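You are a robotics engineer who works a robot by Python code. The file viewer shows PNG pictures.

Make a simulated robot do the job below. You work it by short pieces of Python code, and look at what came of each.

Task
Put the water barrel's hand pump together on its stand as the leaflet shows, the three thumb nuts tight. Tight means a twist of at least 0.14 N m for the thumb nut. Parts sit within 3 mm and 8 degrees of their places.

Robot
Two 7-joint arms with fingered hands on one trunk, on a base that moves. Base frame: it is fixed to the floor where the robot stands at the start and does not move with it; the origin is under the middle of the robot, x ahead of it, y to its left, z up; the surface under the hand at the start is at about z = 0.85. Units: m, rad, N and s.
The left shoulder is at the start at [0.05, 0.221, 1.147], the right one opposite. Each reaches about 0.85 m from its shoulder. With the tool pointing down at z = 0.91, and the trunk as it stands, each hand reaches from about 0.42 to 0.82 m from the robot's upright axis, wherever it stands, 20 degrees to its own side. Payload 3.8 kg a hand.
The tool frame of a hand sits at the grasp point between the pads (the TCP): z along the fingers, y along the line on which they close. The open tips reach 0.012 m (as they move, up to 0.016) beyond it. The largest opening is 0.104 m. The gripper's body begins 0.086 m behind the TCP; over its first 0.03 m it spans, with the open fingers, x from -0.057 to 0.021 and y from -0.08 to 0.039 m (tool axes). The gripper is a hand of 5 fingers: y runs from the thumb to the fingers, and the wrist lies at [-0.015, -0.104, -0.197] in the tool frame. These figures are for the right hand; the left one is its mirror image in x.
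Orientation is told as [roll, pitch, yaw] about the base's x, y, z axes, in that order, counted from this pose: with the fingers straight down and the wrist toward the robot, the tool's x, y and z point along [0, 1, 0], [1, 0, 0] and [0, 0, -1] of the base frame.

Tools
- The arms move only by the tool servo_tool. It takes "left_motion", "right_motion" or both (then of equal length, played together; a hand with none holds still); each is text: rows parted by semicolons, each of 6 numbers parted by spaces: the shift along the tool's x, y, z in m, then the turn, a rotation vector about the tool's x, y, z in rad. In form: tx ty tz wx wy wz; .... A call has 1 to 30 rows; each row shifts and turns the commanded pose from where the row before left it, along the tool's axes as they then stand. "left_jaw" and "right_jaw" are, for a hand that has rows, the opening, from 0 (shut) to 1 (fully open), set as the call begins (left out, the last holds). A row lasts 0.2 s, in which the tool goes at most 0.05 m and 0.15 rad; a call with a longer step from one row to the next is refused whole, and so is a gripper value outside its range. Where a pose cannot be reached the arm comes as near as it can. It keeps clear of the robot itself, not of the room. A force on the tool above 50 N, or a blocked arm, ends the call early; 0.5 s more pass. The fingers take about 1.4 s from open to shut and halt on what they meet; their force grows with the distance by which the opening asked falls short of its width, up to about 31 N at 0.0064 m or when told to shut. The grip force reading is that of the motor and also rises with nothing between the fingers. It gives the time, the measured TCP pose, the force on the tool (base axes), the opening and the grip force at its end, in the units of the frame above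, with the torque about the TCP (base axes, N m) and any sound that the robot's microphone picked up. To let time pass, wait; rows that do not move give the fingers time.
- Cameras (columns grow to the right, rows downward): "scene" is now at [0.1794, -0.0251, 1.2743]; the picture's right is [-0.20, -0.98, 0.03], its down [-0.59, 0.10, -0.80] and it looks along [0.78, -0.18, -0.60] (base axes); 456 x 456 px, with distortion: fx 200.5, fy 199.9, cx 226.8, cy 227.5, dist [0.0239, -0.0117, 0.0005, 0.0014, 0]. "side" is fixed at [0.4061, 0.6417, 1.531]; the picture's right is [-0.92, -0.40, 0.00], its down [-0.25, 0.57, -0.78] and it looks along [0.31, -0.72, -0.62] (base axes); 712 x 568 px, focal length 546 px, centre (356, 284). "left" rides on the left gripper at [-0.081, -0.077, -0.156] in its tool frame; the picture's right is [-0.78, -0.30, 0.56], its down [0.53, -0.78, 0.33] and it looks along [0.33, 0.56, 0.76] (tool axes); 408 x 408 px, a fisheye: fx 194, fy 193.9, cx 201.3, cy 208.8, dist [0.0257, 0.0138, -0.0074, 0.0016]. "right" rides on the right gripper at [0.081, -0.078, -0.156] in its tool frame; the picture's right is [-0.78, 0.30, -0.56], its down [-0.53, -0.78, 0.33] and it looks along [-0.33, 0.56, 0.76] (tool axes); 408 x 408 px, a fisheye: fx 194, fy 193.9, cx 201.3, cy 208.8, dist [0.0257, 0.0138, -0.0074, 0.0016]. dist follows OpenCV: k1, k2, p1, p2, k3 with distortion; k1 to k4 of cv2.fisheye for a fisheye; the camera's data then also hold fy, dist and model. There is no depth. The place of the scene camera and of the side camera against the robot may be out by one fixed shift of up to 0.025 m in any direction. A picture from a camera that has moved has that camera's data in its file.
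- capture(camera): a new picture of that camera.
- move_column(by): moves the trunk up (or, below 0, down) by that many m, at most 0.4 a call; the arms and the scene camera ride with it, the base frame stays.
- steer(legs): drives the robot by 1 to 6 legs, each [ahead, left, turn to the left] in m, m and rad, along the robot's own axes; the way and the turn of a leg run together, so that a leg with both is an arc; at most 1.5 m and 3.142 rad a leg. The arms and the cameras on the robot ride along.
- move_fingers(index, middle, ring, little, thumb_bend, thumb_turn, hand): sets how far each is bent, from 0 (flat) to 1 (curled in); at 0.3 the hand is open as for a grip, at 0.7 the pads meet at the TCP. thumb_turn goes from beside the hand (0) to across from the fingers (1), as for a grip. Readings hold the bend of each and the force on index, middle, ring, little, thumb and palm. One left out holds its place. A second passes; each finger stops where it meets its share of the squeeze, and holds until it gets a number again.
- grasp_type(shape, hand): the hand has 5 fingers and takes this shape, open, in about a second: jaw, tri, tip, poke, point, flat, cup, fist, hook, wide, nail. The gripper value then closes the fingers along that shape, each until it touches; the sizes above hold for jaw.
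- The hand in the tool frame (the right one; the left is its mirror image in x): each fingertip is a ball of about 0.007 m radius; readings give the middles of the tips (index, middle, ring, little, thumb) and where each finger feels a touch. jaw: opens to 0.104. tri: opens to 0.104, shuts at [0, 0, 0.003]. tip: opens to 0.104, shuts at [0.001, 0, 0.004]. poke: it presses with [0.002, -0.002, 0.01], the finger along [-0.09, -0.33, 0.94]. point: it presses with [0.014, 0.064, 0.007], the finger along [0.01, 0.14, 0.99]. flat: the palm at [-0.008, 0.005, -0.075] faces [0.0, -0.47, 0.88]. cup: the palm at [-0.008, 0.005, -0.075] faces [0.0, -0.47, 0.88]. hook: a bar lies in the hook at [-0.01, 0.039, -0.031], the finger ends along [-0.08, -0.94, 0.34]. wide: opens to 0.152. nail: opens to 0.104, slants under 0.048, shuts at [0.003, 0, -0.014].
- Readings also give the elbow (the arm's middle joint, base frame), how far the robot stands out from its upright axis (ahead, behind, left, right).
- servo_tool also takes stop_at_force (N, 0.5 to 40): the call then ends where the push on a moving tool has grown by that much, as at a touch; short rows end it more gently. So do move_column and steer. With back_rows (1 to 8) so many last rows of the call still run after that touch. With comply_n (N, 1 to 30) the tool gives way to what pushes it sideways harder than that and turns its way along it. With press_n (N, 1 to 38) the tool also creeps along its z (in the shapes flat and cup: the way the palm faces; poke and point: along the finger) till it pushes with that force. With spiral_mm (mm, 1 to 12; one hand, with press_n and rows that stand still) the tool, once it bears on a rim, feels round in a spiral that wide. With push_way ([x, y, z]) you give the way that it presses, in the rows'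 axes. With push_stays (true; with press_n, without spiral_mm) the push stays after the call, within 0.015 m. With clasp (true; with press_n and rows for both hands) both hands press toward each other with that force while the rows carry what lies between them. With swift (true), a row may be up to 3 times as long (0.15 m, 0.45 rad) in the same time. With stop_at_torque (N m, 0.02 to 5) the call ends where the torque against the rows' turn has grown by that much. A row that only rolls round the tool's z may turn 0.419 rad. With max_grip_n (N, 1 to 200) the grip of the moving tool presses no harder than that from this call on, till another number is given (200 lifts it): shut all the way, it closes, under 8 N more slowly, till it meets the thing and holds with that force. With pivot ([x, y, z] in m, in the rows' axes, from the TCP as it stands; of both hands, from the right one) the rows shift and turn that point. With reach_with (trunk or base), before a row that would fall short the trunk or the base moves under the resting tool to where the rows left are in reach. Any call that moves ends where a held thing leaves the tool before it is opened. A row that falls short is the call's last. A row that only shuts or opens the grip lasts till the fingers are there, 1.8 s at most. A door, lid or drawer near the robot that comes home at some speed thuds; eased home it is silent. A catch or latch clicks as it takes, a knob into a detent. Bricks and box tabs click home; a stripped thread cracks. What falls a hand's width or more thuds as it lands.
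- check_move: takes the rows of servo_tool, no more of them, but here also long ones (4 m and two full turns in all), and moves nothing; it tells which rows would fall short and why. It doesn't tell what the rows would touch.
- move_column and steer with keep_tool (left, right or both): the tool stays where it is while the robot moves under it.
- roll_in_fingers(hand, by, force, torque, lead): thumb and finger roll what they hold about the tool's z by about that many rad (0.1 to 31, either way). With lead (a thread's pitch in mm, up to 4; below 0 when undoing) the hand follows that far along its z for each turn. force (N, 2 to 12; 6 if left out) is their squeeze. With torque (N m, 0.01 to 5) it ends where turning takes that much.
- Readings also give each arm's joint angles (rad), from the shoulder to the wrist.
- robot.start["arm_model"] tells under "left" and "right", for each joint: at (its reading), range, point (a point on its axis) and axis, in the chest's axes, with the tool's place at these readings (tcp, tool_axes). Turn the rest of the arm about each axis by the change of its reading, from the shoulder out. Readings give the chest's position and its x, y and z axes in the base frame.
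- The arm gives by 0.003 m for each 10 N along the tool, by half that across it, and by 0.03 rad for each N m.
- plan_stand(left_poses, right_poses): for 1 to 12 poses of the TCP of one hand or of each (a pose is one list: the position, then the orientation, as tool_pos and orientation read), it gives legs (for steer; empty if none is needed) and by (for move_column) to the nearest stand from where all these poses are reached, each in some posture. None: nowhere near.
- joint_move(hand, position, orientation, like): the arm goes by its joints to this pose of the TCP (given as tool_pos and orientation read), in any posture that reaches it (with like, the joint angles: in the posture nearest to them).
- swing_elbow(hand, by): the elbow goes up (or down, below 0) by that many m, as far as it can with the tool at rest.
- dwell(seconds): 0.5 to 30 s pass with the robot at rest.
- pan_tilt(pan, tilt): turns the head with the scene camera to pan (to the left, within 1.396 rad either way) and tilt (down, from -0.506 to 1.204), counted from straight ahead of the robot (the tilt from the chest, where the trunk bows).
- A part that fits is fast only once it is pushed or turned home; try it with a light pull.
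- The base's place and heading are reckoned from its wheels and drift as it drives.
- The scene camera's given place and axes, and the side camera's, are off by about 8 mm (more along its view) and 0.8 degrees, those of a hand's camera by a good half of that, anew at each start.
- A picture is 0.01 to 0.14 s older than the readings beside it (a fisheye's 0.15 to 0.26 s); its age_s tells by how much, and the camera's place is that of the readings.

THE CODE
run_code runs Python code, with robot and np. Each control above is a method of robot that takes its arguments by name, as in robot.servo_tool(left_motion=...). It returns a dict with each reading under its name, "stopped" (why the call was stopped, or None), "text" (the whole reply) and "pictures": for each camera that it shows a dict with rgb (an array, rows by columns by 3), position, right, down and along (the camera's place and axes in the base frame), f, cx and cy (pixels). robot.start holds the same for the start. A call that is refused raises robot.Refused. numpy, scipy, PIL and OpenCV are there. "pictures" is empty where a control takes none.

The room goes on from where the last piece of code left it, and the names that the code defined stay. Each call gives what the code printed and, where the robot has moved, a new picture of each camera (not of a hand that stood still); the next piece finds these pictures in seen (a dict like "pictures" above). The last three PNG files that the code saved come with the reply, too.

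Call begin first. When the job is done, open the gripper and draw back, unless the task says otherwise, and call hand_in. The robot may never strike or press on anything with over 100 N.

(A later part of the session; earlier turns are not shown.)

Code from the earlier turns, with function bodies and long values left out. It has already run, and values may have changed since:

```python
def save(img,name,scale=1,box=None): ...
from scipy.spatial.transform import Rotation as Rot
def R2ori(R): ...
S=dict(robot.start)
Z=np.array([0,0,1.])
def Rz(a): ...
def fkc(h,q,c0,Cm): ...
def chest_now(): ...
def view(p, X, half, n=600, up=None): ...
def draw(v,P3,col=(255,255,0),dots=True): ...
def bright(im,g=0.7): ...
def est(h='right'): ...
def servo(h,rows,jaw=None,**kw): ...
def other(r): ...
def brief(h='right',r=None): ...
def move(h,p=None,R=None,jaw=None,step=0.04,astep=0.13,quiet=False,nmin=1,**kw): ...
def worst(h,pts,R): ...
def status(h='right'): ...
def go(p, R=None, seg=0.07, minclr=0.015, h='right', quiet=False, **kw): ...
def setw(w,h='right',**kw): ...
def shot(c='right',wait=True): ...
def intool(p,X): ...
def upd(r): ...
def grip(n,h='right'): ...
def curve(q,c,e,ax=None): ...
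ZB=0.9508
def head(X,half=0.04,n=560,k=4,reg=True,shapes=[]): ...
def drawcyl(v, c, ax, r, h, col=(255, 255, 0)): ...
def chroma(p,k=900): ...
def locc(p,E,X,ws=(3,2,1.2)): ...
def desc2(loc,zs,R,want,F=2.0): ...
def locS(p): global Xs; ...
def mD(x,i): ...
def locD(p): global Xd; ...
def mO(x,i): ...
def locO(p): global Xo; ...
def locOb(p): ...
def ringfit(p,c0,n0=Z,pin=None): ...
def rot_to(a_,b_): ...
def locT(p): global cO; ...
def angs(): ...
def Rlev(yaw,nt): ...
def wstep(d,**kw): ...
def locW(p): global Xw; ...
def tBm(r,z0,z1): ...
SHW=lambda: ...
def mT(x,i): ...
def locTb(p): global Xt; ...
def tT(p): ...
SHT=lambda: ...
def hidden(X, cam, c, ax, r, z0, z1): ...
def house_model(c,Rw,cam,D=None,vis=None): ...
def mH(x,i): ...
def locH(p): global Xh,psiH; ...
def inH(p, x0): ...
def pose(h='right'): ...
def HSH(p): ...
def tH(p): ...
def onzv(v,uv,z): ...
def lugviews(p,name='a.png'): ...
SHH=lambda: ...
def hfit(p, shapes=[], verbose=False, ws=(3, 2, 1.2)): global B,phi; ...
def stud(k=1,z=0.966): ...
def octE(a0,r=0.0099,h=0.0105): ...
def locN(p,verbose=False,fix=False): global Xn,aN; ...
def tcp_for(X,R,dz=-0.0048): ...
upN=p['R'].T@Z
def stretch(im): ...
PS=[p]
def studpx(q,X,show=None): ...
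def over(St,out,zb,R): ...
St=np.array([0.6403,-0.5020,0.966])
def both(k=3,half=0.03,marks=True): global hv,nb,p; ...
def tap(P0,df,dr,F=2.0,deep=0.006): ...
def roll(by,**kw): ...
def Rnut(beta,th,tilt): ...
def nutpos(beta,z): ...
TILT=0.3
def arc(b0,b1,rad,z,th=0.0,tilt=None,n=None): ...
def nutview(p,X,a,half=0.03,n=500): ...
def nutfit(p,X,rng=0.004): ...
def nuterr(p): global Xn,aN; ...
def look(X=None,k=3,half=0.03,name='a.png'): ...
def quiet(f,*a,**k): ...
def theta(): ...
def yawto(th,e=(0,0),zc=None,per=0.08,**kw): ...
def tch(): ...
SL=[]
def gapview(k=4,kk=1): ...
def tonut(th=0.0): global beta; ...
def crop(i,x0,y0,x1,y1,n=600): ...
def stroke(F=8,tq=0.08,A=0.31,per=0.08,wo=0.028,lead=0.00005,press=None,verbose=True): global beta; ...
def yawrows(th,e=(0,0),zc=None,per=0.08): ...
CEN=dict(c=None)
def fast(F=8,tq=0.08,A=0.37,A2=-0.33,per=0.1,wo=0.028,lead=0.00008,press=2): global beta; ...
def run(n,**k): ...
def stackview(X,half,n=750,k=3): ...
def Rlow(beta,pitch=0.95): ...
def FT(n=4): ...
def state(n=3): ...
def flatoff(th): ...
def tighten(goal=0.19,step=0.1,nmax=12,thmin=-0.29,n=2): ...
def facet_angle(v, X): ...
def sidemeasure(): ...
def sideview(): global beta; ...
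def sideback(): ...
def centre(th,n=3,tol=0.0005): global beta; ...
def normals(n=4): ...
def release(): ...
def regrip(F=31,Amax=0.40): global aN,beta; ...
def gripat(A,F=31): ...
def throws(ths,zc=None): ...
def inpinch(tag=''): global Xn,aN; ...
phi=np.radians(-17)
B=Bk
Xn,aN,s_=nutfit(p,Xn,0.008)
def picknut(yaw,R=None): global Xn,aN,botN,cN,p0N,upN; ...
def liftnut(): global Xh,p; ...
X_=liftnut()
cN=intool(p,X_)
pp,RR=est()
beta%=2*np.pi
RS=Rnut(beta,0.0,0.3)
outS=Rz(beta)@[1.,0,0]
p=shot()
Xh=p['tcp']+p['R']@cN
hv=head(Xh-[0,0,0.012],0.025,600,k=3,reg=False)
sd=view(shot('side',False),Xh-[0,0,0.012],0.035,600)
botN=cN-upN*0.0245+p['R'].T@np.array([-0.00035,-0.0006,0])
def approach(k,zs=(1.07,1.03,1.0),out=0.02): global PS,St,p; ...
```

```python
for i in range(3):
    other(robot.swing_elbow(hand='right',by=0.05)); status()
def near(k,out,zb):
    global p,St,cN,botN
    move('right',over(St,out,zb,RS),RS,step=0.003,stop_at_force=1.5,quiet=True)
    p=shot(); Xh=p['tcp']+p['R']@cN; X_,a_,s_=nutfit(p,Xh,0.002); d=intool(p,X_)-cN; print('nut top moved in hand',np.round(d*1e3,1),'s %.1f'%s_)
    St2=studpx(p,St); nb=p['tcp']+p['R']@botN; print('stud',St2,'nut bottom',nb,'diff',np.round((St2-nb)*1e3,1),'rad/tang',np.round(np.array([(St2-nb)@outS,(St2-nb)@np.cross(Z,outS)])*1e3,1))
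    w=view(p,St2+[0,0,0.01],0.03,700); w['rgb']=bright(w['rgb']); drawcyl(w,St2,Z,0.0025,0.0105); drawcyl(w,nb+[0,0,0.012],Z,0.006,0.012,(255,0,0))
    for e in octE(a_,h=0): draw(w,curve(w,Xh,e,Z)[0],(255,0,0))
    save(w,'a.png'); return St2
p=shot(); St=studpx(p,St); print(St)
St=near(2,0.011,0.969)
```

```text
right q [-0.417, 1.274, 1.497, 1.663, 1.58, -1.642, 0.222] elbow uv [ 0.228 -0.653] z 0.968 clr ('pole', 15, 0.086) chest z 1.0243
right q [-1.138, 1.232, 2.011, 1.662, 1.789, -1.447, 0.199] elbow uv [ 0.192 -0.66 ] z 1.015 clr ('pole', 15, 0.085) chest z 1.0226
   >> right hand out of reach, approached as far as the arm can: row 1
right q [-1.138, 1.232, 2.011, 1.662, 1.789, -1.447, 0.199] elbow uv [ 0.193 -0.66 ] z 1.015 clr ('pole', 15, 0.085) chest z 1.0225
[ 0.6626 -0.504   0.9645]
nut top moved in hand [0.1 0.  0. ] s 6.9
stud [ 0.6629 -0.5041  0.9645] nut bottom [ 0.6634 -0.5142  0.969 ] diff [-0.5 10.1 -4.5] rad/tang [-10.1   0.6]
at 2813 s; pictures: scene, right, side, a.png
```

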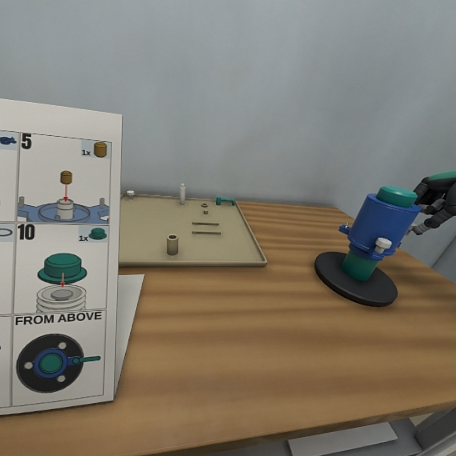

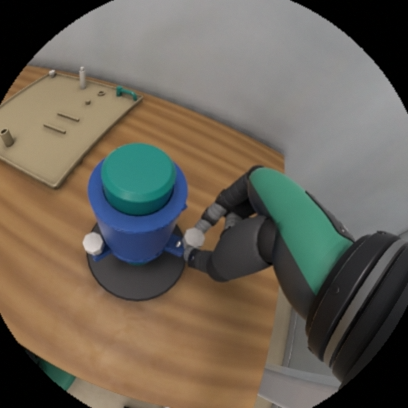

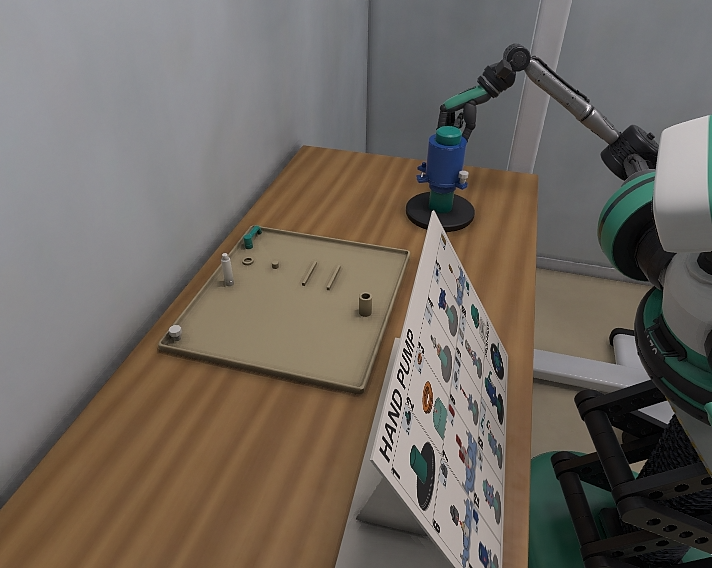

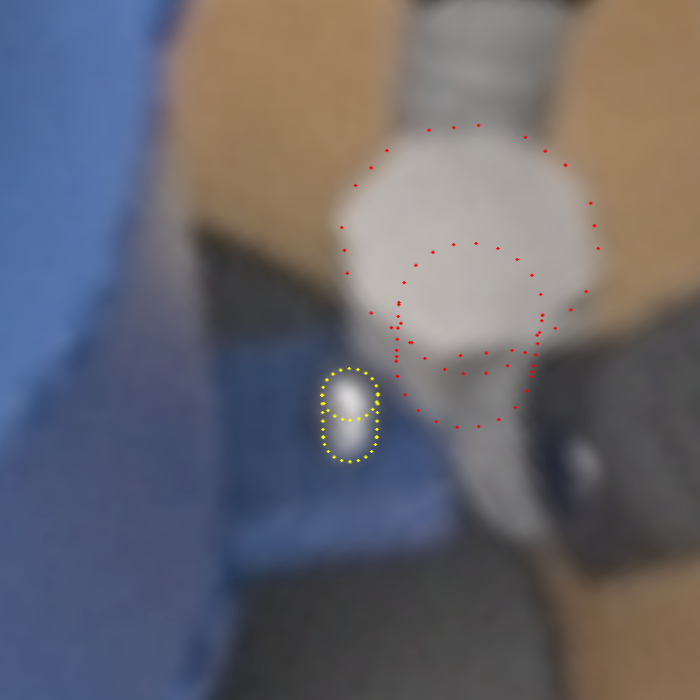

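```python
def seek(St,offs=((0,0),(0,0.0011),(0,-0.0011),(0.0011,0),(-0.0011,0),(0.001,0.0015),(-0.001,0.0015),(0.001,-0.0015),(-0.001,-0.0015))):
    tg=np.cross(Z,outS)
    for dr,dt in offs:
        P=over(St+outS*dr+tg*dt,0,0.9685,RS); pp=est()[0]
        if pp[2]<P[2]-0.001: quiet(wstep,[[0,0,(P[2]-pp[2])/3]]*3)
        r=move('right',P,RS,step=0.002,quiet=True,nmin=2,stop_at_force=2)
        r=quiet(wstep,[[0,0,-0.001]]*13,stop_at_force=1.8); upd(robot.dwell(seconds=0.8))
        p0,Ra=est(); nb=p0+Ra@botN; print('try %.1f %.1f -> bottom r/t %.1f %.1f z %.4f'%(dr*1e3,dt*1e3,(nb-St)@outS*1e3,(nb-St)@tg*1e3,nb[2]),S['right_mean force'],bool(r['stopped']),'ff',S['right_finger forces'][0],tch())
        if tch() is None: return 'lost'
        if nb[2]<0.9598: return 'on'
    return 'no'
print(seek(St,offs=((0,0),(0,0.0011),(0,-0.0011))))
p=shot(); Xh=p['tcp']+p['R']@cN; X_,a_,s_=nutfit(p,Xh,0.003); print('nut top moved in hand',np.round((intool(p,X_)-cN)*1e3,1),'s %.1f'%s_, 'r',np.linalg.norm((X_-B)[:2])); status()
save(nutview(p,X_,a_,0.035,700),'a.png')
```

```text
try 0.0 0.0 -> bottom r/t -1.2 0.2 z 0.9602 [0.52, -1.66, 0.35] True ff 2.8 [[1.8, 9.8, 3.7], [0.4, -8.7, 3.7]]
try 0.0 1.1 -> bottom r/t 0.0 -0.2 z 0.9578 [0.33, -2.5, 0.83] True ff 6.2 [[-0.4, 9.7, 4.1], [2.2, -8.5, 2.4]]
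on
nut top moved in hand [ 2.  -0.3  0.6] s 6.1 r 0.05073702835200278
right q [-0.813, 1.236, 1.78, 1.738, 1.7, -1.51, 0.251] elbow uv [ 0.204 -0.657] z 0.975 clr ('core', 16, 0.063) chest z 1.011
at 2824 s; pictures: scene, right, side, a.png
```

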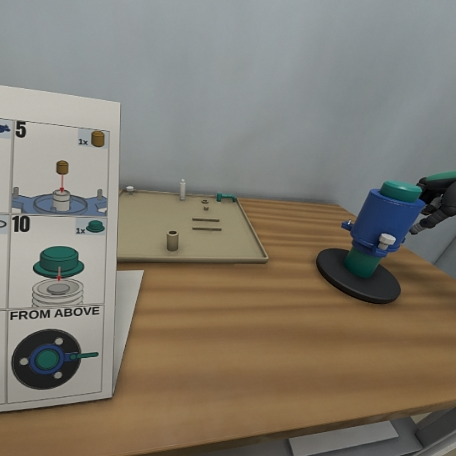

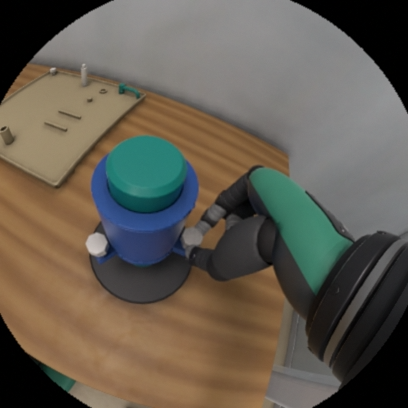

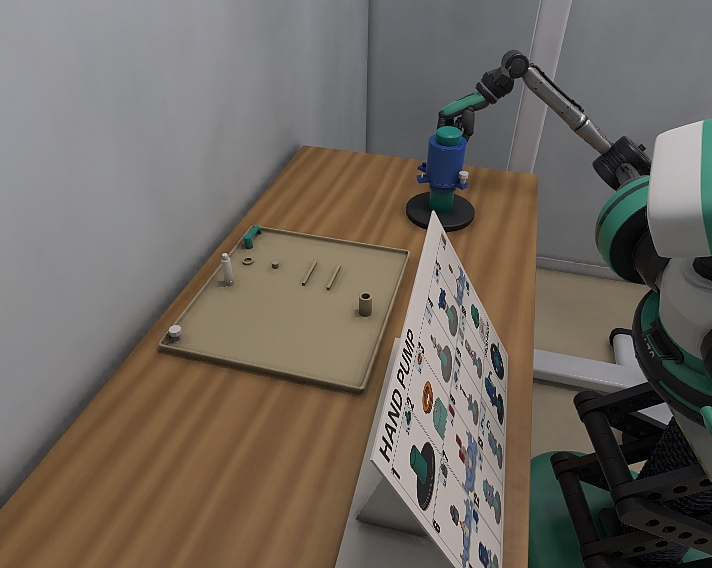

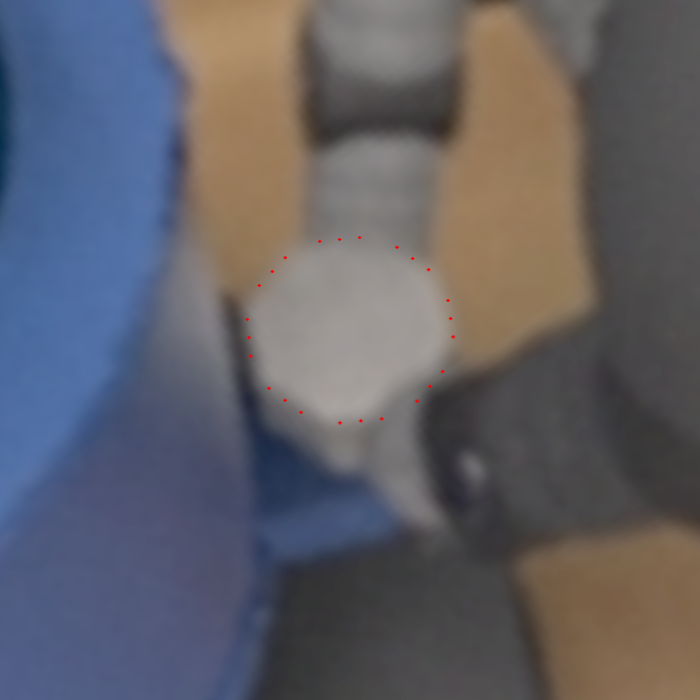

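```python
quiet(servo,'right',[np.zeros(6)]*2,jaw=0,max_grip_n=3); quiet(setw,0.031,max_grip_n=8)
quiet(wstep,[outS*0.002+[0,0,0.004]]*3+[outS*0.005+[0,0,0.008]]*4,stop_at_force=2)
p=shot(); Xn=np.r_[St[:2],0.9825]; Xn,aN,s_=nutfit(p,Xn,0.005); print(Xn,aN,s_,np.linalg.norm((Xn-B)[:2])); save(nutview(p,Xn,aN,0.035,700),'a.png')
pp,RR=est(); go([pp[0],pp[1]-0.0,1.09],RR); status()
for i in range(4):
    other(robot.swing_elbow(hand='right',by=-0.05)); status()
    if S['right_joint angles'][2]<0.9 or worst('right',*fkc('right',S['right_joint angles'],*chest_now()))[2]<0.05: break
```

```text
[ 0.6626 -0.5046  0.9825] 0.05341454214370589 7.578629743967139 0.05336957853232757
at [ 0.6661 -0.5319  1.0913] [0.299 0.    0.114] clr ('pole', 15, 0.078) q [-0.691, 1.508, 1.943, 1.421, 1.595, -1.81, 0.211]
right q [-0.691, 1.508, 1.943, 1.421, 1.595, -1.81, 0.211] elbow uv [ 0.267 -0.649] z 1.022 clr ('pole', 15, 0.078) chest z 1.0205
   >> right hand out of reach, approached as far as the arm can: row 1
right q [1.059, 1.386, 0.417, 1.419, 1.351, -1.995, 0.194] elbow uv [ 0.311 -0.633] z 0.995 clr ('pole', 15, 0.078) chest z 1.0202
at 2833 s; pictures: scene, right, side, a.png
```

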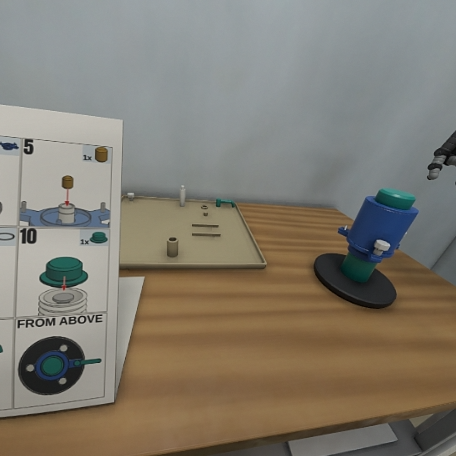

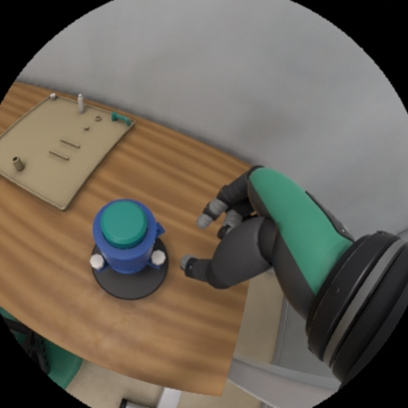

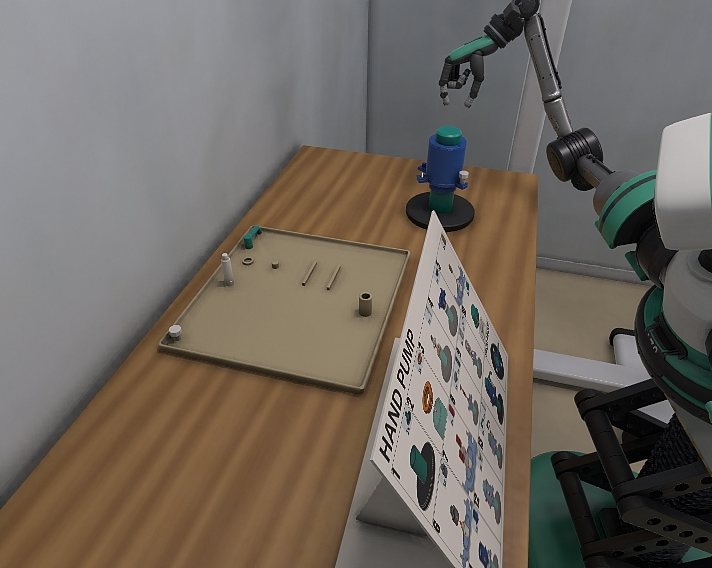

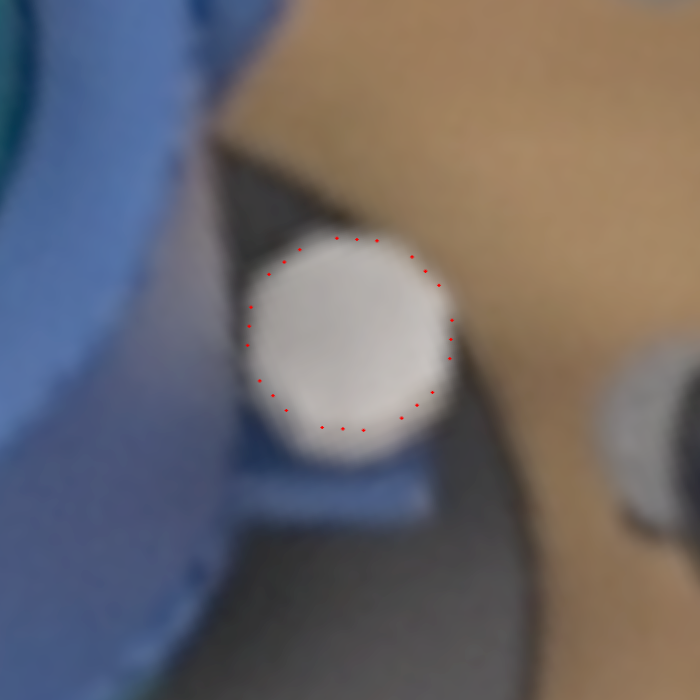

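```python
QG=[1.5,2.0,-0.7,1.55,1.95,-1.45,0.2]
pp,RR=est(); tgt=np.array([0.66,-0.54,1.12])
other(robot.joint_move(hand='right',position=tgt.tolist(),orientation=R2ori(RR).tolist(),like=QG)); status(); brief()
```

```text
right q [1.098, 1.892, -0.124, 1.318, 1.943, -1.625, 0.136] elbow uv [ 0.221 -0.645] z 1.09 clr ('pole', 15, 0.07) chest z 1.019
right t=2835 pos [ 0.6601 -0.5397  1.1205] ori [0.301 0.003 0.117] F [0.0, -0.6, -0.8] T [-0.01, -0.01, 0.01] w 0.0300 grip 0.0 ff [0.0, 0.1, 0.0, 0.0, 0.0, 0.0]
at 2835 s; pictures: scene, right, side
```

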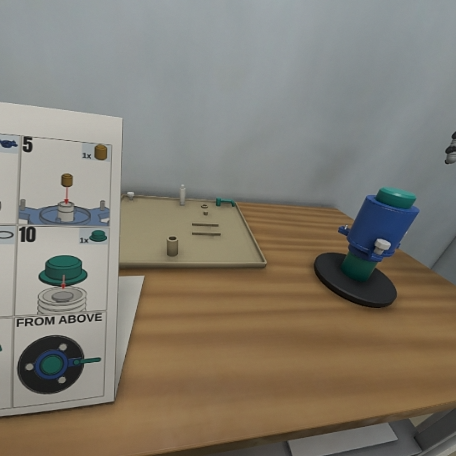

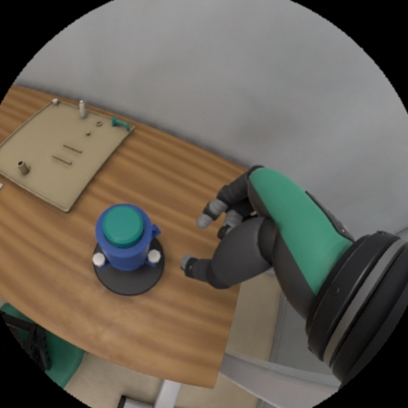

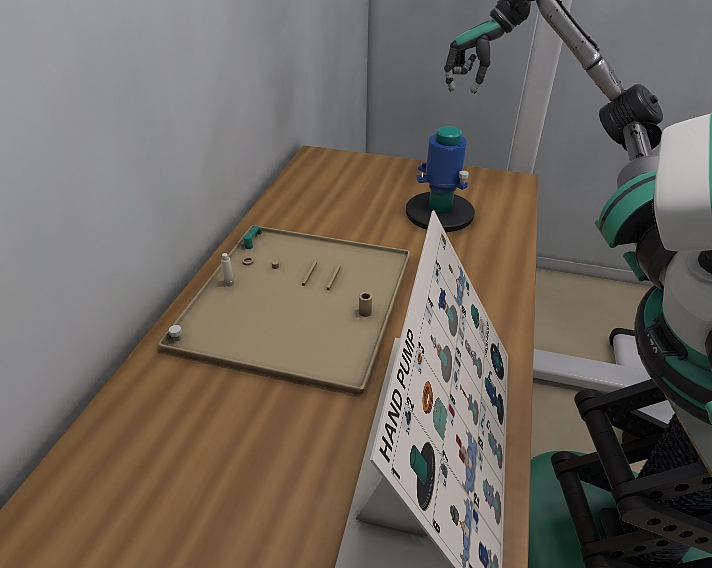

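```python
other(robot.swing_elbow(hand='right',by=0.03)); status()
B=np.array([0.6578,-0.4523,ZB]); wantS=np.array([0.0009,-0.0008,0.0037])
beta=np.arctan2(*(Xn-B)[1::-1])%(2*np.pi); o=Rz(beta)@[1.,0,0]
go(Xn+o*0.018+[0,0,0.03],Rnut(beta,0.0,TILT),stop_at_force=2); tonut()
def crank(b1,F=5):
    global beta,Xn,phi
    quiet(setw,0.027); centre(0.0,n=2,tol=0.0008); quiet(grip,F); b0=beta; n=int(np.ceil(abs(b1-b0)/0.3)); c0=est()[0]+est()[1]@wantS; rad=np.linalg.norm((c0-B)[:2])
    for i in range(1,n+1):
        p0,Ra=est(); rows=[]; pp,RR=p0,Ra
        for j in range(1,7):
            b_=b0+(b1-b0)*(i-1+j/6)/n; Rn=Rnut(b_,0.0,TILT); pj=np.r_[B[:2],c0[2]]+Rz(b_)@[rad,0,0]-Rn@wantS
            rows.append(np.r_[RR.T@(pj-pp),Rot.from_matrix(RR.T@Rn).as_rotvec()]); pp,RR=pj,Rn
        r=servo('right',rows,stop_at_force=4); beta=b_; w=worst('right',*fkc('right',S['right_joint angles'],*chest_now())); print('%.0f'%np.degrees(b_),S['right_force'],S['right_finger forces'][0],w)
        if r['stopped'] or w[2]<0.015 or tch() is None: raise RuntimeError('crank')
    phi+=b1-b0; Xn=np.r_[B[:2],Xn[2]]+Rz(b1)@[rad,0,0]; upd(robot.dwell(seconds=0.5)); quiet(setw,0.029)
crank(np.radians(238)); status()
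AB=sideview()
hv=head(Xn-[0,0,0.014],0.03,700,k=3,reg=False); save(bright(hv['rgb']),'b.png')
```

```text
right q [1.042, 2.019, -0.236, 1.325, 2.105, -1.513, 0.086] elbow uv [ 0.201 -0.638] z 1.118 clr ('pole', 15, 0.069) chest z 1.0214
at [ 0.6629 -0.523   1.0124] [0.302 0.002 0.092] clr ('pole', 15, 0.078) q [1.382, 2.091, -0.78, 1.663, 2.091, -1.215, 0.129]
  nut [ 0.6627 -0.5037  0.9825] s 6.8
  nut [ 0.6624 -0.5034  0.9825] s 6.0
  nut [ 0.6617 -0.5044  0.9825] s 6.0
  centre [ 0.8 -0.3]
  centre [-0.2  0.3]
263 [0.2, -0.5, 0.3] 3.6 ('core', 16, 0.062)
250 [0.5, -0.7, -0.5] 3.3 ('core', 16, 0.062)
238 [0.0, 0.1, -0.1] 5.6 ('core', 16, 0.062)
right q [1.351, 2.361, -0.81, 2.149, 1.688, -1.052, 1.112] elbow uv [ 0.097 -0.619] z 1.123 clr ('core', 16, 0.061) chest z 1.0189
elev 48.62496693597959
beta 238.6 top-fit a-beta 0.73 facets a-beta 0.03
at 2870 s; pictures: scene, right, side, a.png, b.png
```

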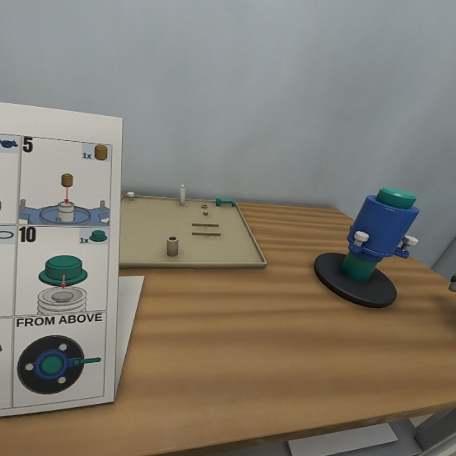

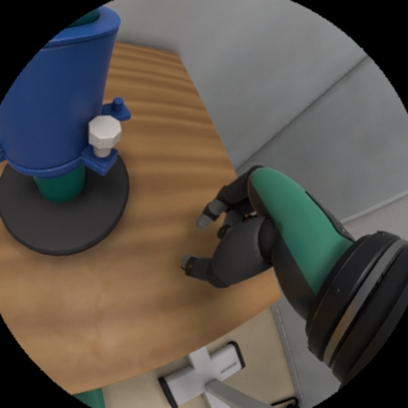

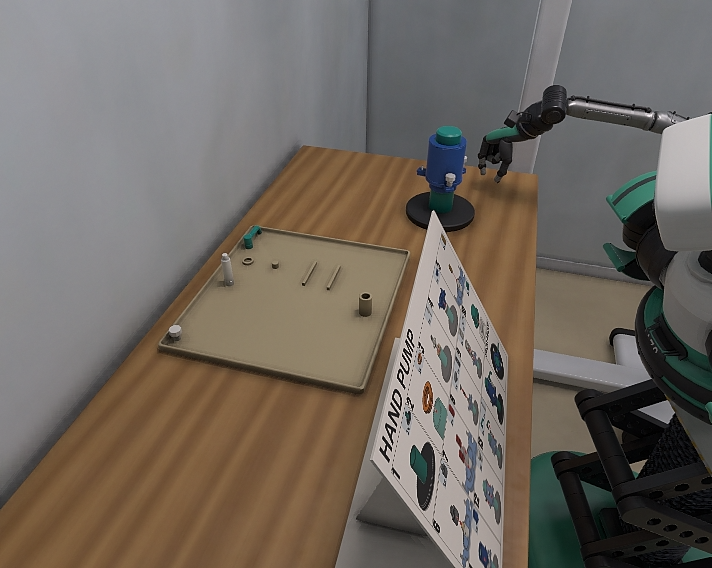

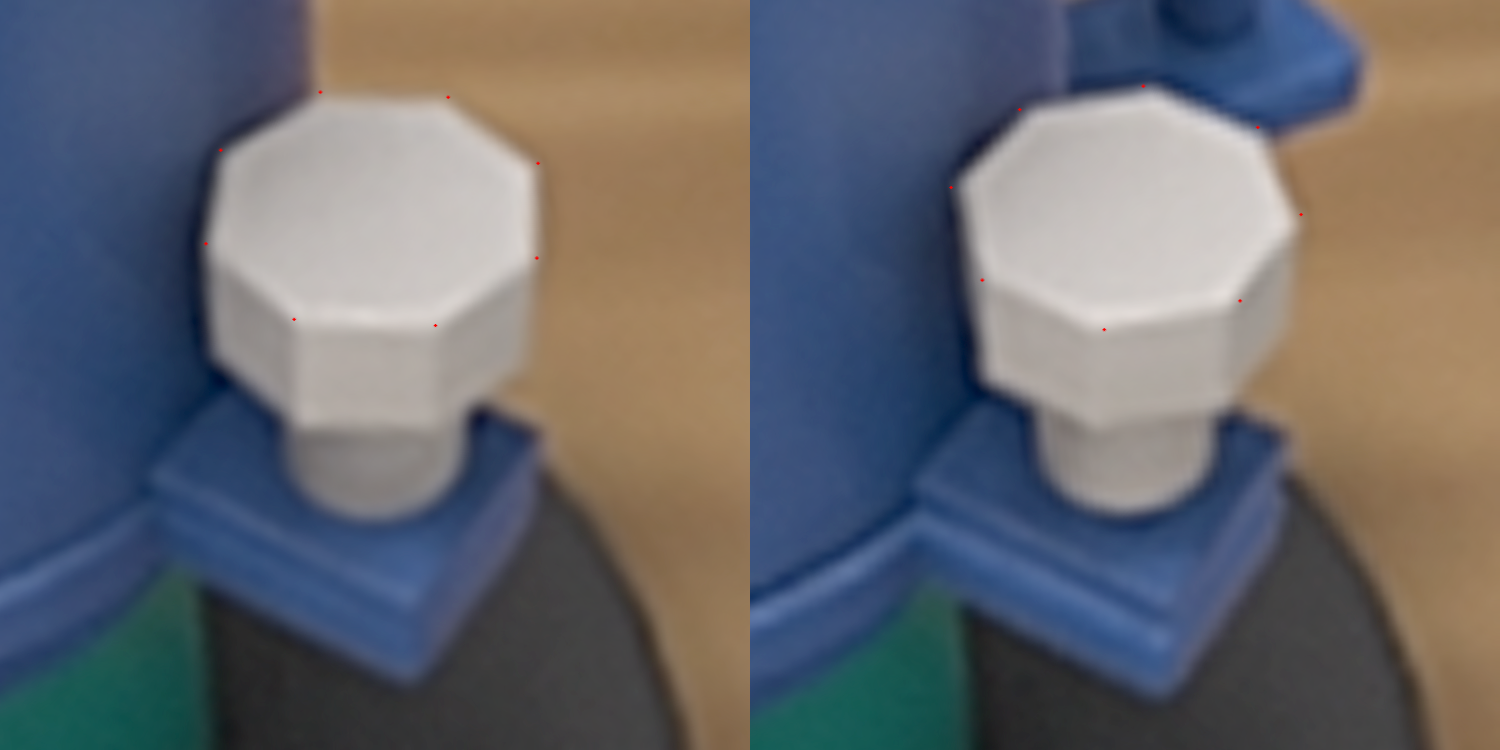

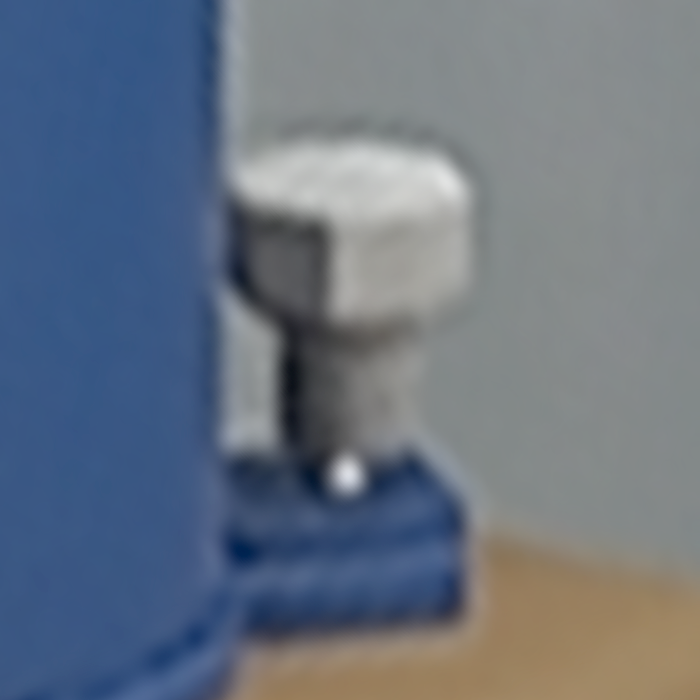

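```python
Xn[2]=0.9812; wantS=np.array([0.0012,-0.001,0.0037]); sideback(); n0=len(SL); CEN['c']=None
res=run(14,press=3,lead=0.0001,A=0.37,A2=-0.29)
```

```text
nut [ 0.631  -0.4982  0.9812] s 7.1
  nut [ 0.6312 -0.498   0.9812] s 6.8
  nut [ 0.6307 -0.4968  0.9812] s 7.0
b 239 er 0.2 et -0.4 s 7.1 a 0.16 off 0.1 th 0.37>-0.30 z 0.9774 F [-0.9, -1.3, 2.5] Tz 0.03 ff 8.1 8.5 t 2 2 23  
b 239 er 0.4 et 0.2 s 7.1 a 0.34 off 0.1 th 0.37>-0.29 z 0.9777 F [-2.1, -0.9, 3.0] Tz 0.03 ff 7.6 8.7 t 10 2 28  
b 239 er 1.0 et 1.3 s 7.3 a 0.65 off 0.1 th 0.37>-0.29 z 0.9768 F [-1.4, 0.2, 2.5] Tz 0.04 ff 7.0 8.2 t 9 2 24  
b 239 er 1.9 et -2.0 s 7.1 a 0.02 off 0.1 th 0.37>-0.29 z 0.9772 F [-0.4, -0.3, 3.1] Tz 0.04 ff 6.8 7.6 t 17 5 32  
b 239 er 0.5 et -1.7 s 7.3 a 0.21 off 0.1 th 0.37>-0.29 z 0.9754 F [-0.4, -0.3, 1.8] Tz 0.02 ff 7.8 7.9 t 20 6 34  
b 239 er -0.2 et 1.0 s 7.4 a 0.48 off 0.1 th 0.37>-0.29 z 0.9759 F [-1.9, -0.8, 3.4] Tz 0.03 ff 7.8 8.3 t 11 3 31  
b 241 er 1.6 et -0.8 s 7.1 a 0.63 off 0.0 th 0.37>-0.29 z 0.9774 F [-1.8, -0.6, 3.0] Tz 0.02 ff 7.7 8.8 t 11 3 29  
b 241 er -0.5 et -1.3 s 7.3 a 0.78 off 0.1 th 0.37>-0.29 z 0.9752 F [-1.1, -1.1, 3.4] Tz 0.0 ff 7.5 8.5 t 10 3 27  
b 241 er 0.0 et -0.4 s 7.2 a 0.15 off 0.1 th 0.36>-0.29 z 0.9754 F [-1.2, -0.1, 2.3] Tz 0.03 ff 7.6 8.4 t 10 2 25  
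b 241 er -0.7 et 0.3 s 7.6 a 0.29 off 0.0 th 0.37>-0.28 z 0.9748 F [-2.1, 0.0, 3.9] Tz 0.0 ff 7.3 8.7 t 9 2 26  
b 241 er 0.9 et 1.5 s 7.0 a 0.55 off 0.1 th 0.37>-0.29 z 0.9744 F [0.3, 0.1, 3.6] Tz 0.01 ff 8.1 8.2 t 18 2 22  
b 241 er 0.7 et -0.8 s 6.8 a 0.71 off 0.1 th 0.37>-0.29 z 0.9753 F [-2.1, -1.3, 3.3] Tz 0.03 ff 7.7 8.6 t 9 2 21  
b 241 er 0.7 et 0.3 s 7.2 a 0.08 off 0.1 th 0.37>-0.29 z 0.9757 F [-0.7, -1.7, 4.1] Tz 0.05 ff 8.3 8.1 t 8 2 20  
b 241 er 0.1 et -1.0 s 7.2 a 0.20 off 0.1 th 0.37>-0.29 z 0.9762 F [-0.7, -1.4, 1.9] Tz 0.02 ff 6.9 7.8 t 15 2 28  
None turned 9.2 Xn [ 0.6324 -0.4978  0.9798] 06:42
at 2976 s; pictures: scene, right, side
```

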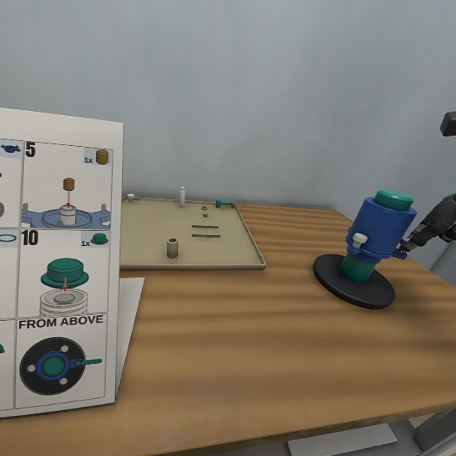

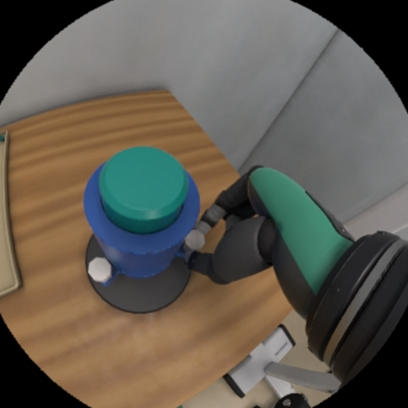

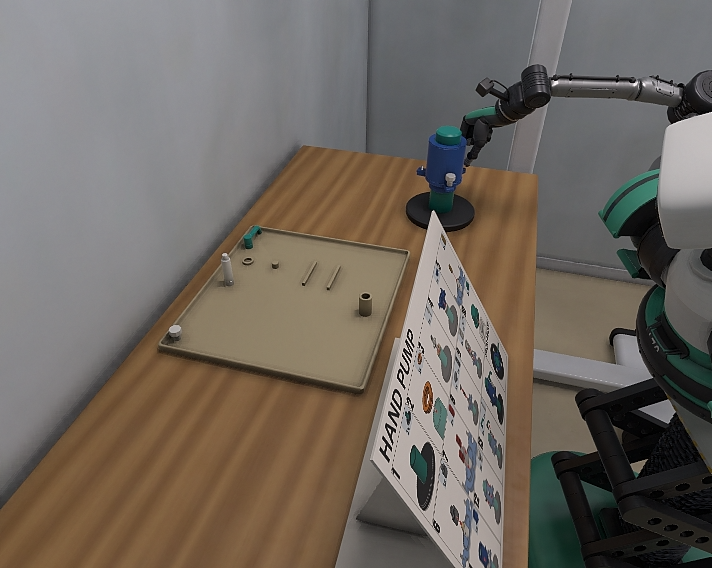

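```python
res=run(9,press=3,lead=0.0001,A=0.37,A2=-0.29)
quiet(setw,0.029); AB=sideview()
hv=head(Xn-[0,0,0.014],0.03,700,k=3,reg=False); save(bright(hv['rgb']),'b.png')
```

```text
b 241 er 0.8 et -1.3 s 6.9 a 0.44 off 0.1 th 0.37>-0.29 z 0.9750 F [-0.7, -0.2, 1.8] Tz 0.02 ff 7.6 8.3 t 8 2 22  
b 241 er 0.2 et 0.8 s 7.3 a 0.70 off 0.1 th 0.37>-0.29 z 0.9741 F [-1.1, 0.6, 4.3] Tz 0.02 ff 6.8 8.0 t 6 2 18  
b 241 er 1.7 et -0.0 s 7.2 a 0.03 off 0.1 th 0.37>-0.29 z 0.9758 F [-0.9, -1.0, 3.3] Tz 0.07 ff 7.3 8.2 t 9 2 21  
b 241 er 1.1 et 1.0 s 7.2 a 0.24 off 0.1 th 0.37>-0.29 z 0.9749 F [-0.1, 0.1, 2.0] Tz 0.03 ff 7.1 7.7 t 11 4 29  
b 241 er 1.2 et -2.0 s 7.4 a 0.46 off 0.1 th 0.37>-0.29 z 0.9748 F [-1.9, -1.4, 3.1] Tz 0.04 ff 8.4 8.8 t 13 5 33  
b 242 er 1.8 et -2.6 s 7.2 a 0.60 off 0.0 th 0.37>-0.29 z 0.9753 F [-1.7, 0.4, 2.3] Tz 0.03 ff 7.5 8.8 t 25 5 31  
b 243 er 2.0 et 0.0 s 6.8 a 0.75 off 0.1 th 0.37>-0.29 z 0.9760 F [-1.8, -1.2, 3.1] Tz 0.0 ff 7.8 8.4 t 12 3 28  
b 243 er 0.4 et -1.3 s 7.2 a 0.11 off 0.1 th 0.37>-0.29 z 0.9740 F [-1.9, -2.4, 4.5] Tz 0.0 ff 8.6 8.7 t 11 2 21  
b 243 er 0.1 et 1.6 s 7.3 a 0.31 off 0.1 th 0.37>-0.29 z 0.9739 F [-1.1, 0.0, 2.6] Tz 0.01 ff 7.1 8.1 t 10 3 26  
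None turned 15.2 Xn [ 0.6342 -0.4989  0.9789] 06:49
elev 46.0363524116264
beta 241.5 top-fit a-beta 0.21 facets a-beta 0.18
at 3055 s; pictures: scene, right, side, a.png, b.png
```

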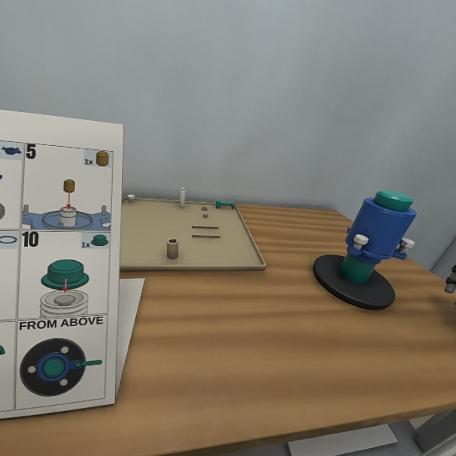

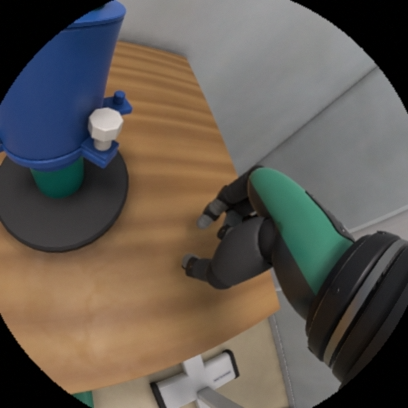

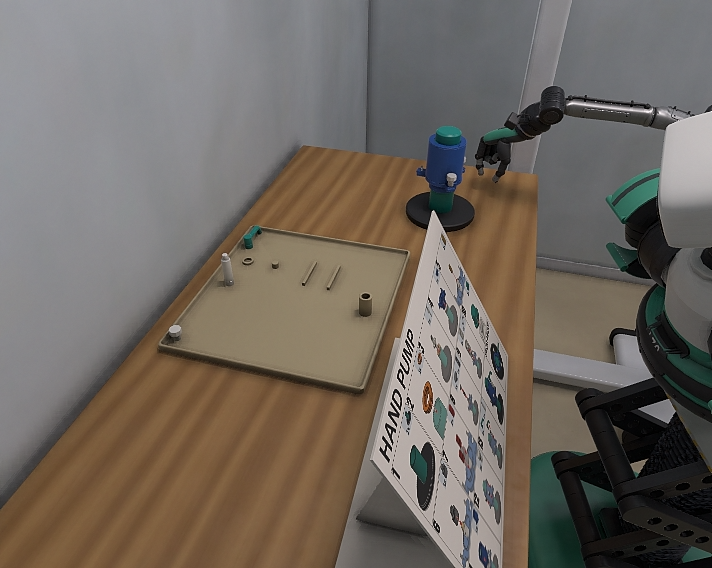

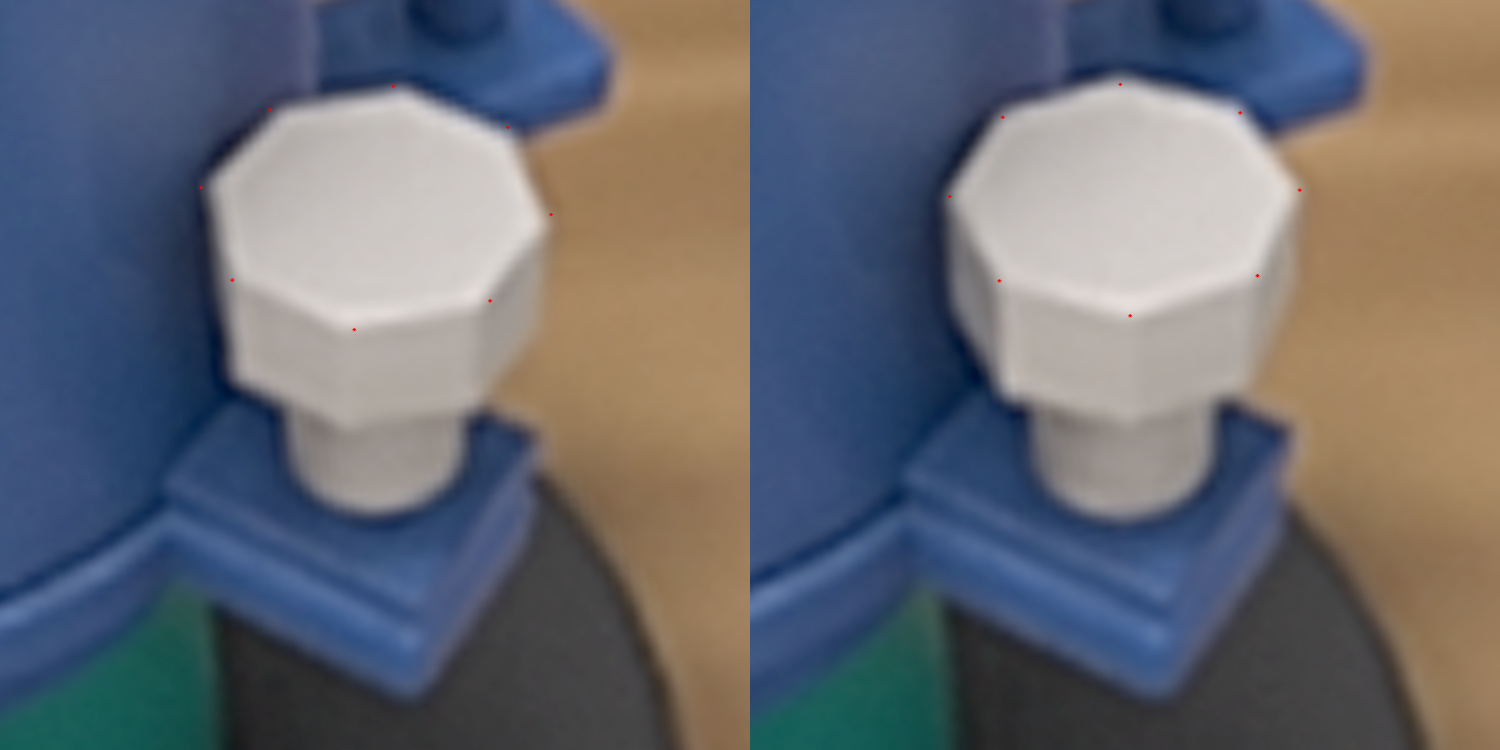

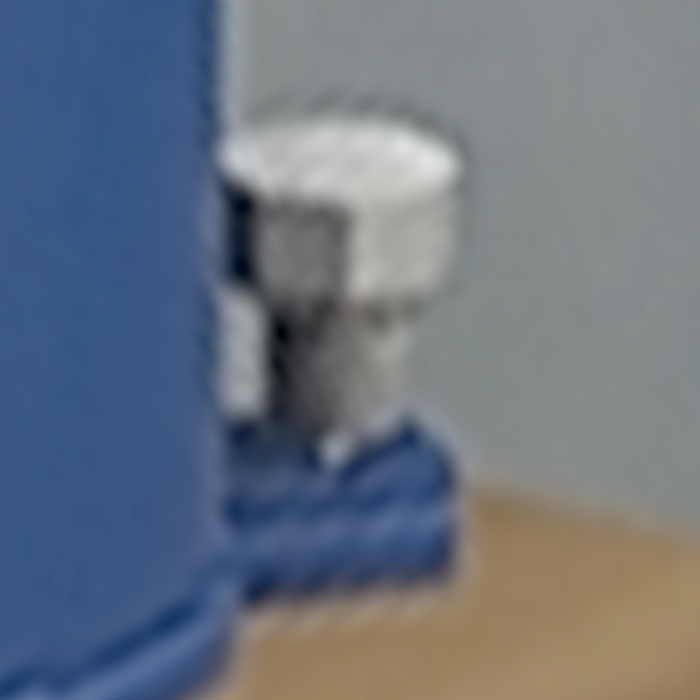

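```python
Xn[2]=0.9803; sideback(); CEN['c']=None
res=run(14,press=2,lead=0.00007,A=0.38,A2=-0.30)
```

```text
nut [ 0.6324 -0.4977  0.9803] s 7.5
  nut [ 0.6322 -0.4983  0.9803] s 6.7
  nut [ 0.633  -0.4985  0.9803] s 6.9
b 242 er -0.3 et 0.3 s 7.0 a 0.47 off 0.1 th 0.38>-0.30 z 0.9763 F [-0.7, 0.4, 2.6] Tz 0.03 ff 7.7 8.1 t 3 2 27  
b 242 er 1.4 et 0.7 s 6.9 a 0.63 off 0.1 th 0.38>-0.31 z 0.9786 F [-0.2, -0.3, 1.6] Tz 0.07 ff 7.7 7.9 t 10 2 23  
b 242 er 0.2 et 1.0 s 7.1 a 0.01 off 0.1 th 0.38>-0.30 z 0.9753 F [0.2, 0.2, 1.1] Tz 0.02 ff 7.6 8.1 t 10 2 28  
b 242 er 0.5 et 1.1 s 6.9 a 0.13 off 0.0 th 0.38>-0.30 z 0.9767 F [-0.4, -0.3, 1.6] Tz 0.0 ff 7.6 7.9 t 9 2 22  
b 242 er -0.4 et 1.8 s 7.0 a 0.23 off 0.1 th 0.38>-0.30 z 0.9761 F [-1.3, -0.4, 2.4] Tz 0.01 ff 7.5 8.4 t 9 2 29  
b 242 er 2.0 et 0.7 s 6.9 a 0.48 off 0.1 th 0.38>-0.30 z 0.9783 F [-0.5, 0.4, 1.7] Tz 0.0 ff 7.9 8.6 t 10 2 31  
b 244 er -0.5 et 4.5 s 6.4 a 0.70 off 0.1 th 0.38>-0.30 z 0.9760 F [-0.5, 0.0, 1.8] Tz -0.01 ff 4.8 5.1 t 15 5 33  
b 244 er 0.4 et 1.1 s 7.0 a 0.05 off 0.1 th 0.38>-0.30 z 0.9763 F [-1.9, 0.0, 2.1] Tz 0.0 ff 7.6 8.4 t 11 3 31  
b 244 er -0.4 et 0.1 s 7.4 a 0.17 off 0.1 th 0.38>-0.30 z 0.9759 F [-1.8, -0.1, 2.8] Tz 0.01 ff 7.1 8.1 t 11 3 30  
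b 244 er -0.4 et 2.2 s 7.0 a 0.32 off 0.0 th 0.38>-0.30 z 0.9747 F [0.6, -1.4, 2.4] Tz 0.01 ff 6.8 7.0 t 11 3 28  
b 244 er 0.1 et -1.9 s 7.2 a 0.48 off 0.1 th 0.38>-0.30 z 0.9760 F [-1.0, -1.4, 3.0] Tz 0.01 ff 7.6 7.9 t 11 3 31  
b 244 er 0.2 et 0.3 s 6.8 a 0.69 off 0.1 th 0.38>-0.30 z 0.9782 F [-1.7, -0.4, 2.2] Tz -0.02 ff 7.4 8.5 t 11 3 29  
b 244 er 0.6 et 2.1 s 7.1 a 0.06 off 0.1 th 0.38>-0.30 z 0.9737 F [0.3, -0.8, 3.1] Tz 0.02 ff 7.9 8.3 t 11 2 31  
b 244 er 0.7 et -1.5 s 7.9 a 0.19 off 0.1 th 0.38>-0.30 z 0.9758 F [-0.3, -1.3, 1.7] Tz 0.04 ff 7.5 7.6 t 8 3 26  
None turned 24.7 Xn [ 0.6342 -0.4989  0.9793] 06:59
at 3160 s; pictures: scene, right, side
```

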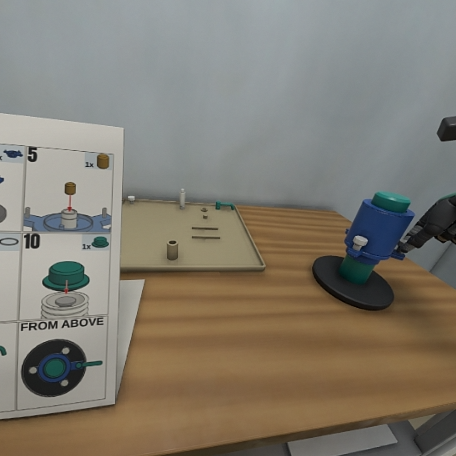

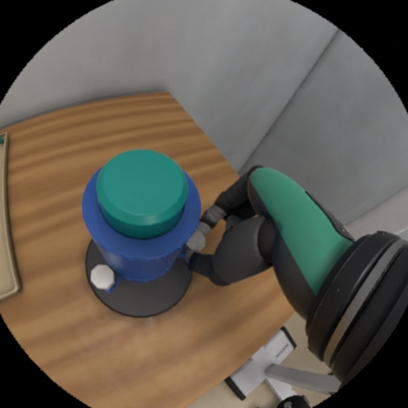

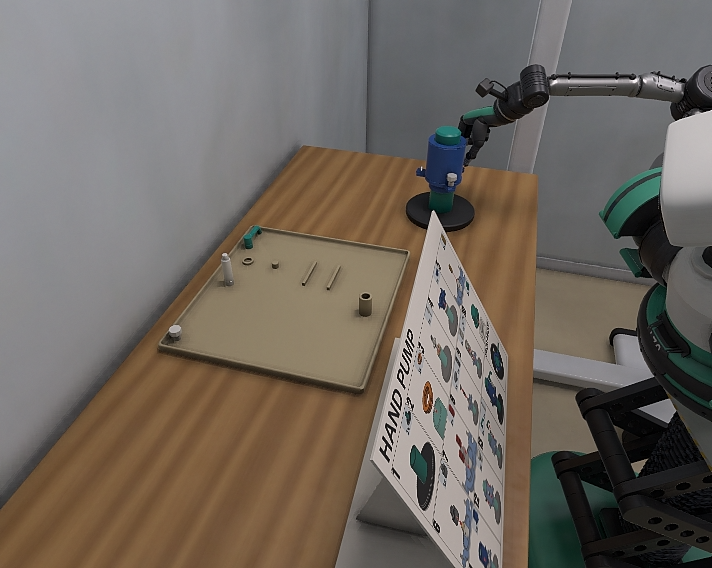

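```python
if not res: res=run(12,press=2,lead=0.00007,A=0.38,A2=-0.30)
print(res)
```

```text
b 244 er 0.6 et -1.4 s 7.0 a 0.29 off 0.1 th 0.38>-0.30 z 0.9758 F [-0.8, -0.1, 2.2] Tz 0.01 ff 7.2 8.0 t 10 2 21  
b 244 er 0.1 et 0.6 s 6.9 a 0.41 off 0.1 th 0.37>-0.29 z 0.9744 F [-1.4, -0.5, 2.1] Tz -0.01 ff 7.2 8.0 t 10 2 24  
b 244 er 2.1 et -1.6 s 7.0 a 0.68 off 0.1 th 0.38>-0.30 z 0.9775 F [-1.4, -1.6, 2.3] Tz 0.0 ff 7.2 8.2 t 11 2 24  
b 244 er -0.9 et -0.3 s 7.3 a 0.13 off 0.1 th 0.38>-0.30 z 0.9743 F [-0.2, -1.1, 2.4] Tz -0.02 ff 7.6 8.0 t 9 2 30  
b 245 er 2.2 et -1.8 s 6.9 a 0.21 off 0.1 th 0.38>-0.30 z 0.9760 F [-0.4, 1.1, 2.7] Tz 0.08 ff 6.4 8.3 t 9 3 19  
b 246 er 2.1 et 0.1 s 6.9 a 0.38 off 0.1 th 0.38>-0.30 z 0.9744 F [-2.1, -1.8, 3.0] Tz 0.07 ff 5.5 8.5 t 7 2 17  
b 246 er 0.8 et -1.1 s 7.3 a 0.33 off 0.1 th 0.38>-0.30 z 0.9780 F [-2.9, -2.5, 1.8] Tz 0.13 ff 6.2 8.5 t 10 3 21  
b 246 er 0.0 et 0.8 s 6.9 a 0.09 off 0.1 th 0.38>-0.30 z 0.9763 F [-2.3, -3.0, 1.4] Tz 0.07 ff 5.7 8.7 t 11 2 24  stopped in row 10 (right hand): the torque grew by the amount asked; the commanded pose is now the measured one
b 246 er 1.0 et 0.0 s 7.1 a 0.03 off 0.1 th 0.39>-0.21 z 0.9763 F [-3.3, -2.4, 1.6] Tz 0.01 ff 5.7 8.7 t 7 3 18  stopped in row 10 (right hand): the torque grew by the amount asked; the commanded pose is now the measured one
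b 246 er 0.7 et 0.8 s 6.9 a 0.77 off 0.1 th 0.38>-0.26 z 0.9771 F [-3.3, -2.8, 0.7] Tz 0.07 ff 5.6 8.2 t 8 3 15  stopped in row 10 (right hand): the torque grew by the amount asked; the commanded pose is now the measured one
b 246 er 1.7 et 0.1 s 6.9 a 0.78 off 0.1 th 0.38>-0.30 z 0.9764 F [-4.1, -3.5, 1.8] Tz 0.11 ff 5.9 9.5 t 6 3 22  
b 246 er 1.5 et 0.9 s 7.2 a 0.73 off 0.1 th 0.38>-0.15 z 0.9760 F [-0.7, -1.7, 1.2] Tz 0.07 ff 6.4 8.4 t 9 3 18  stopped in row 9 (right hand): the torque grew by the amount asked; the commanded pose is now the measured one
stop turned 32.6 Xn [ 0.6392 -0.5007  0.9788] 07:06
stop
at 3253 s; pictures: scene, right, side
```

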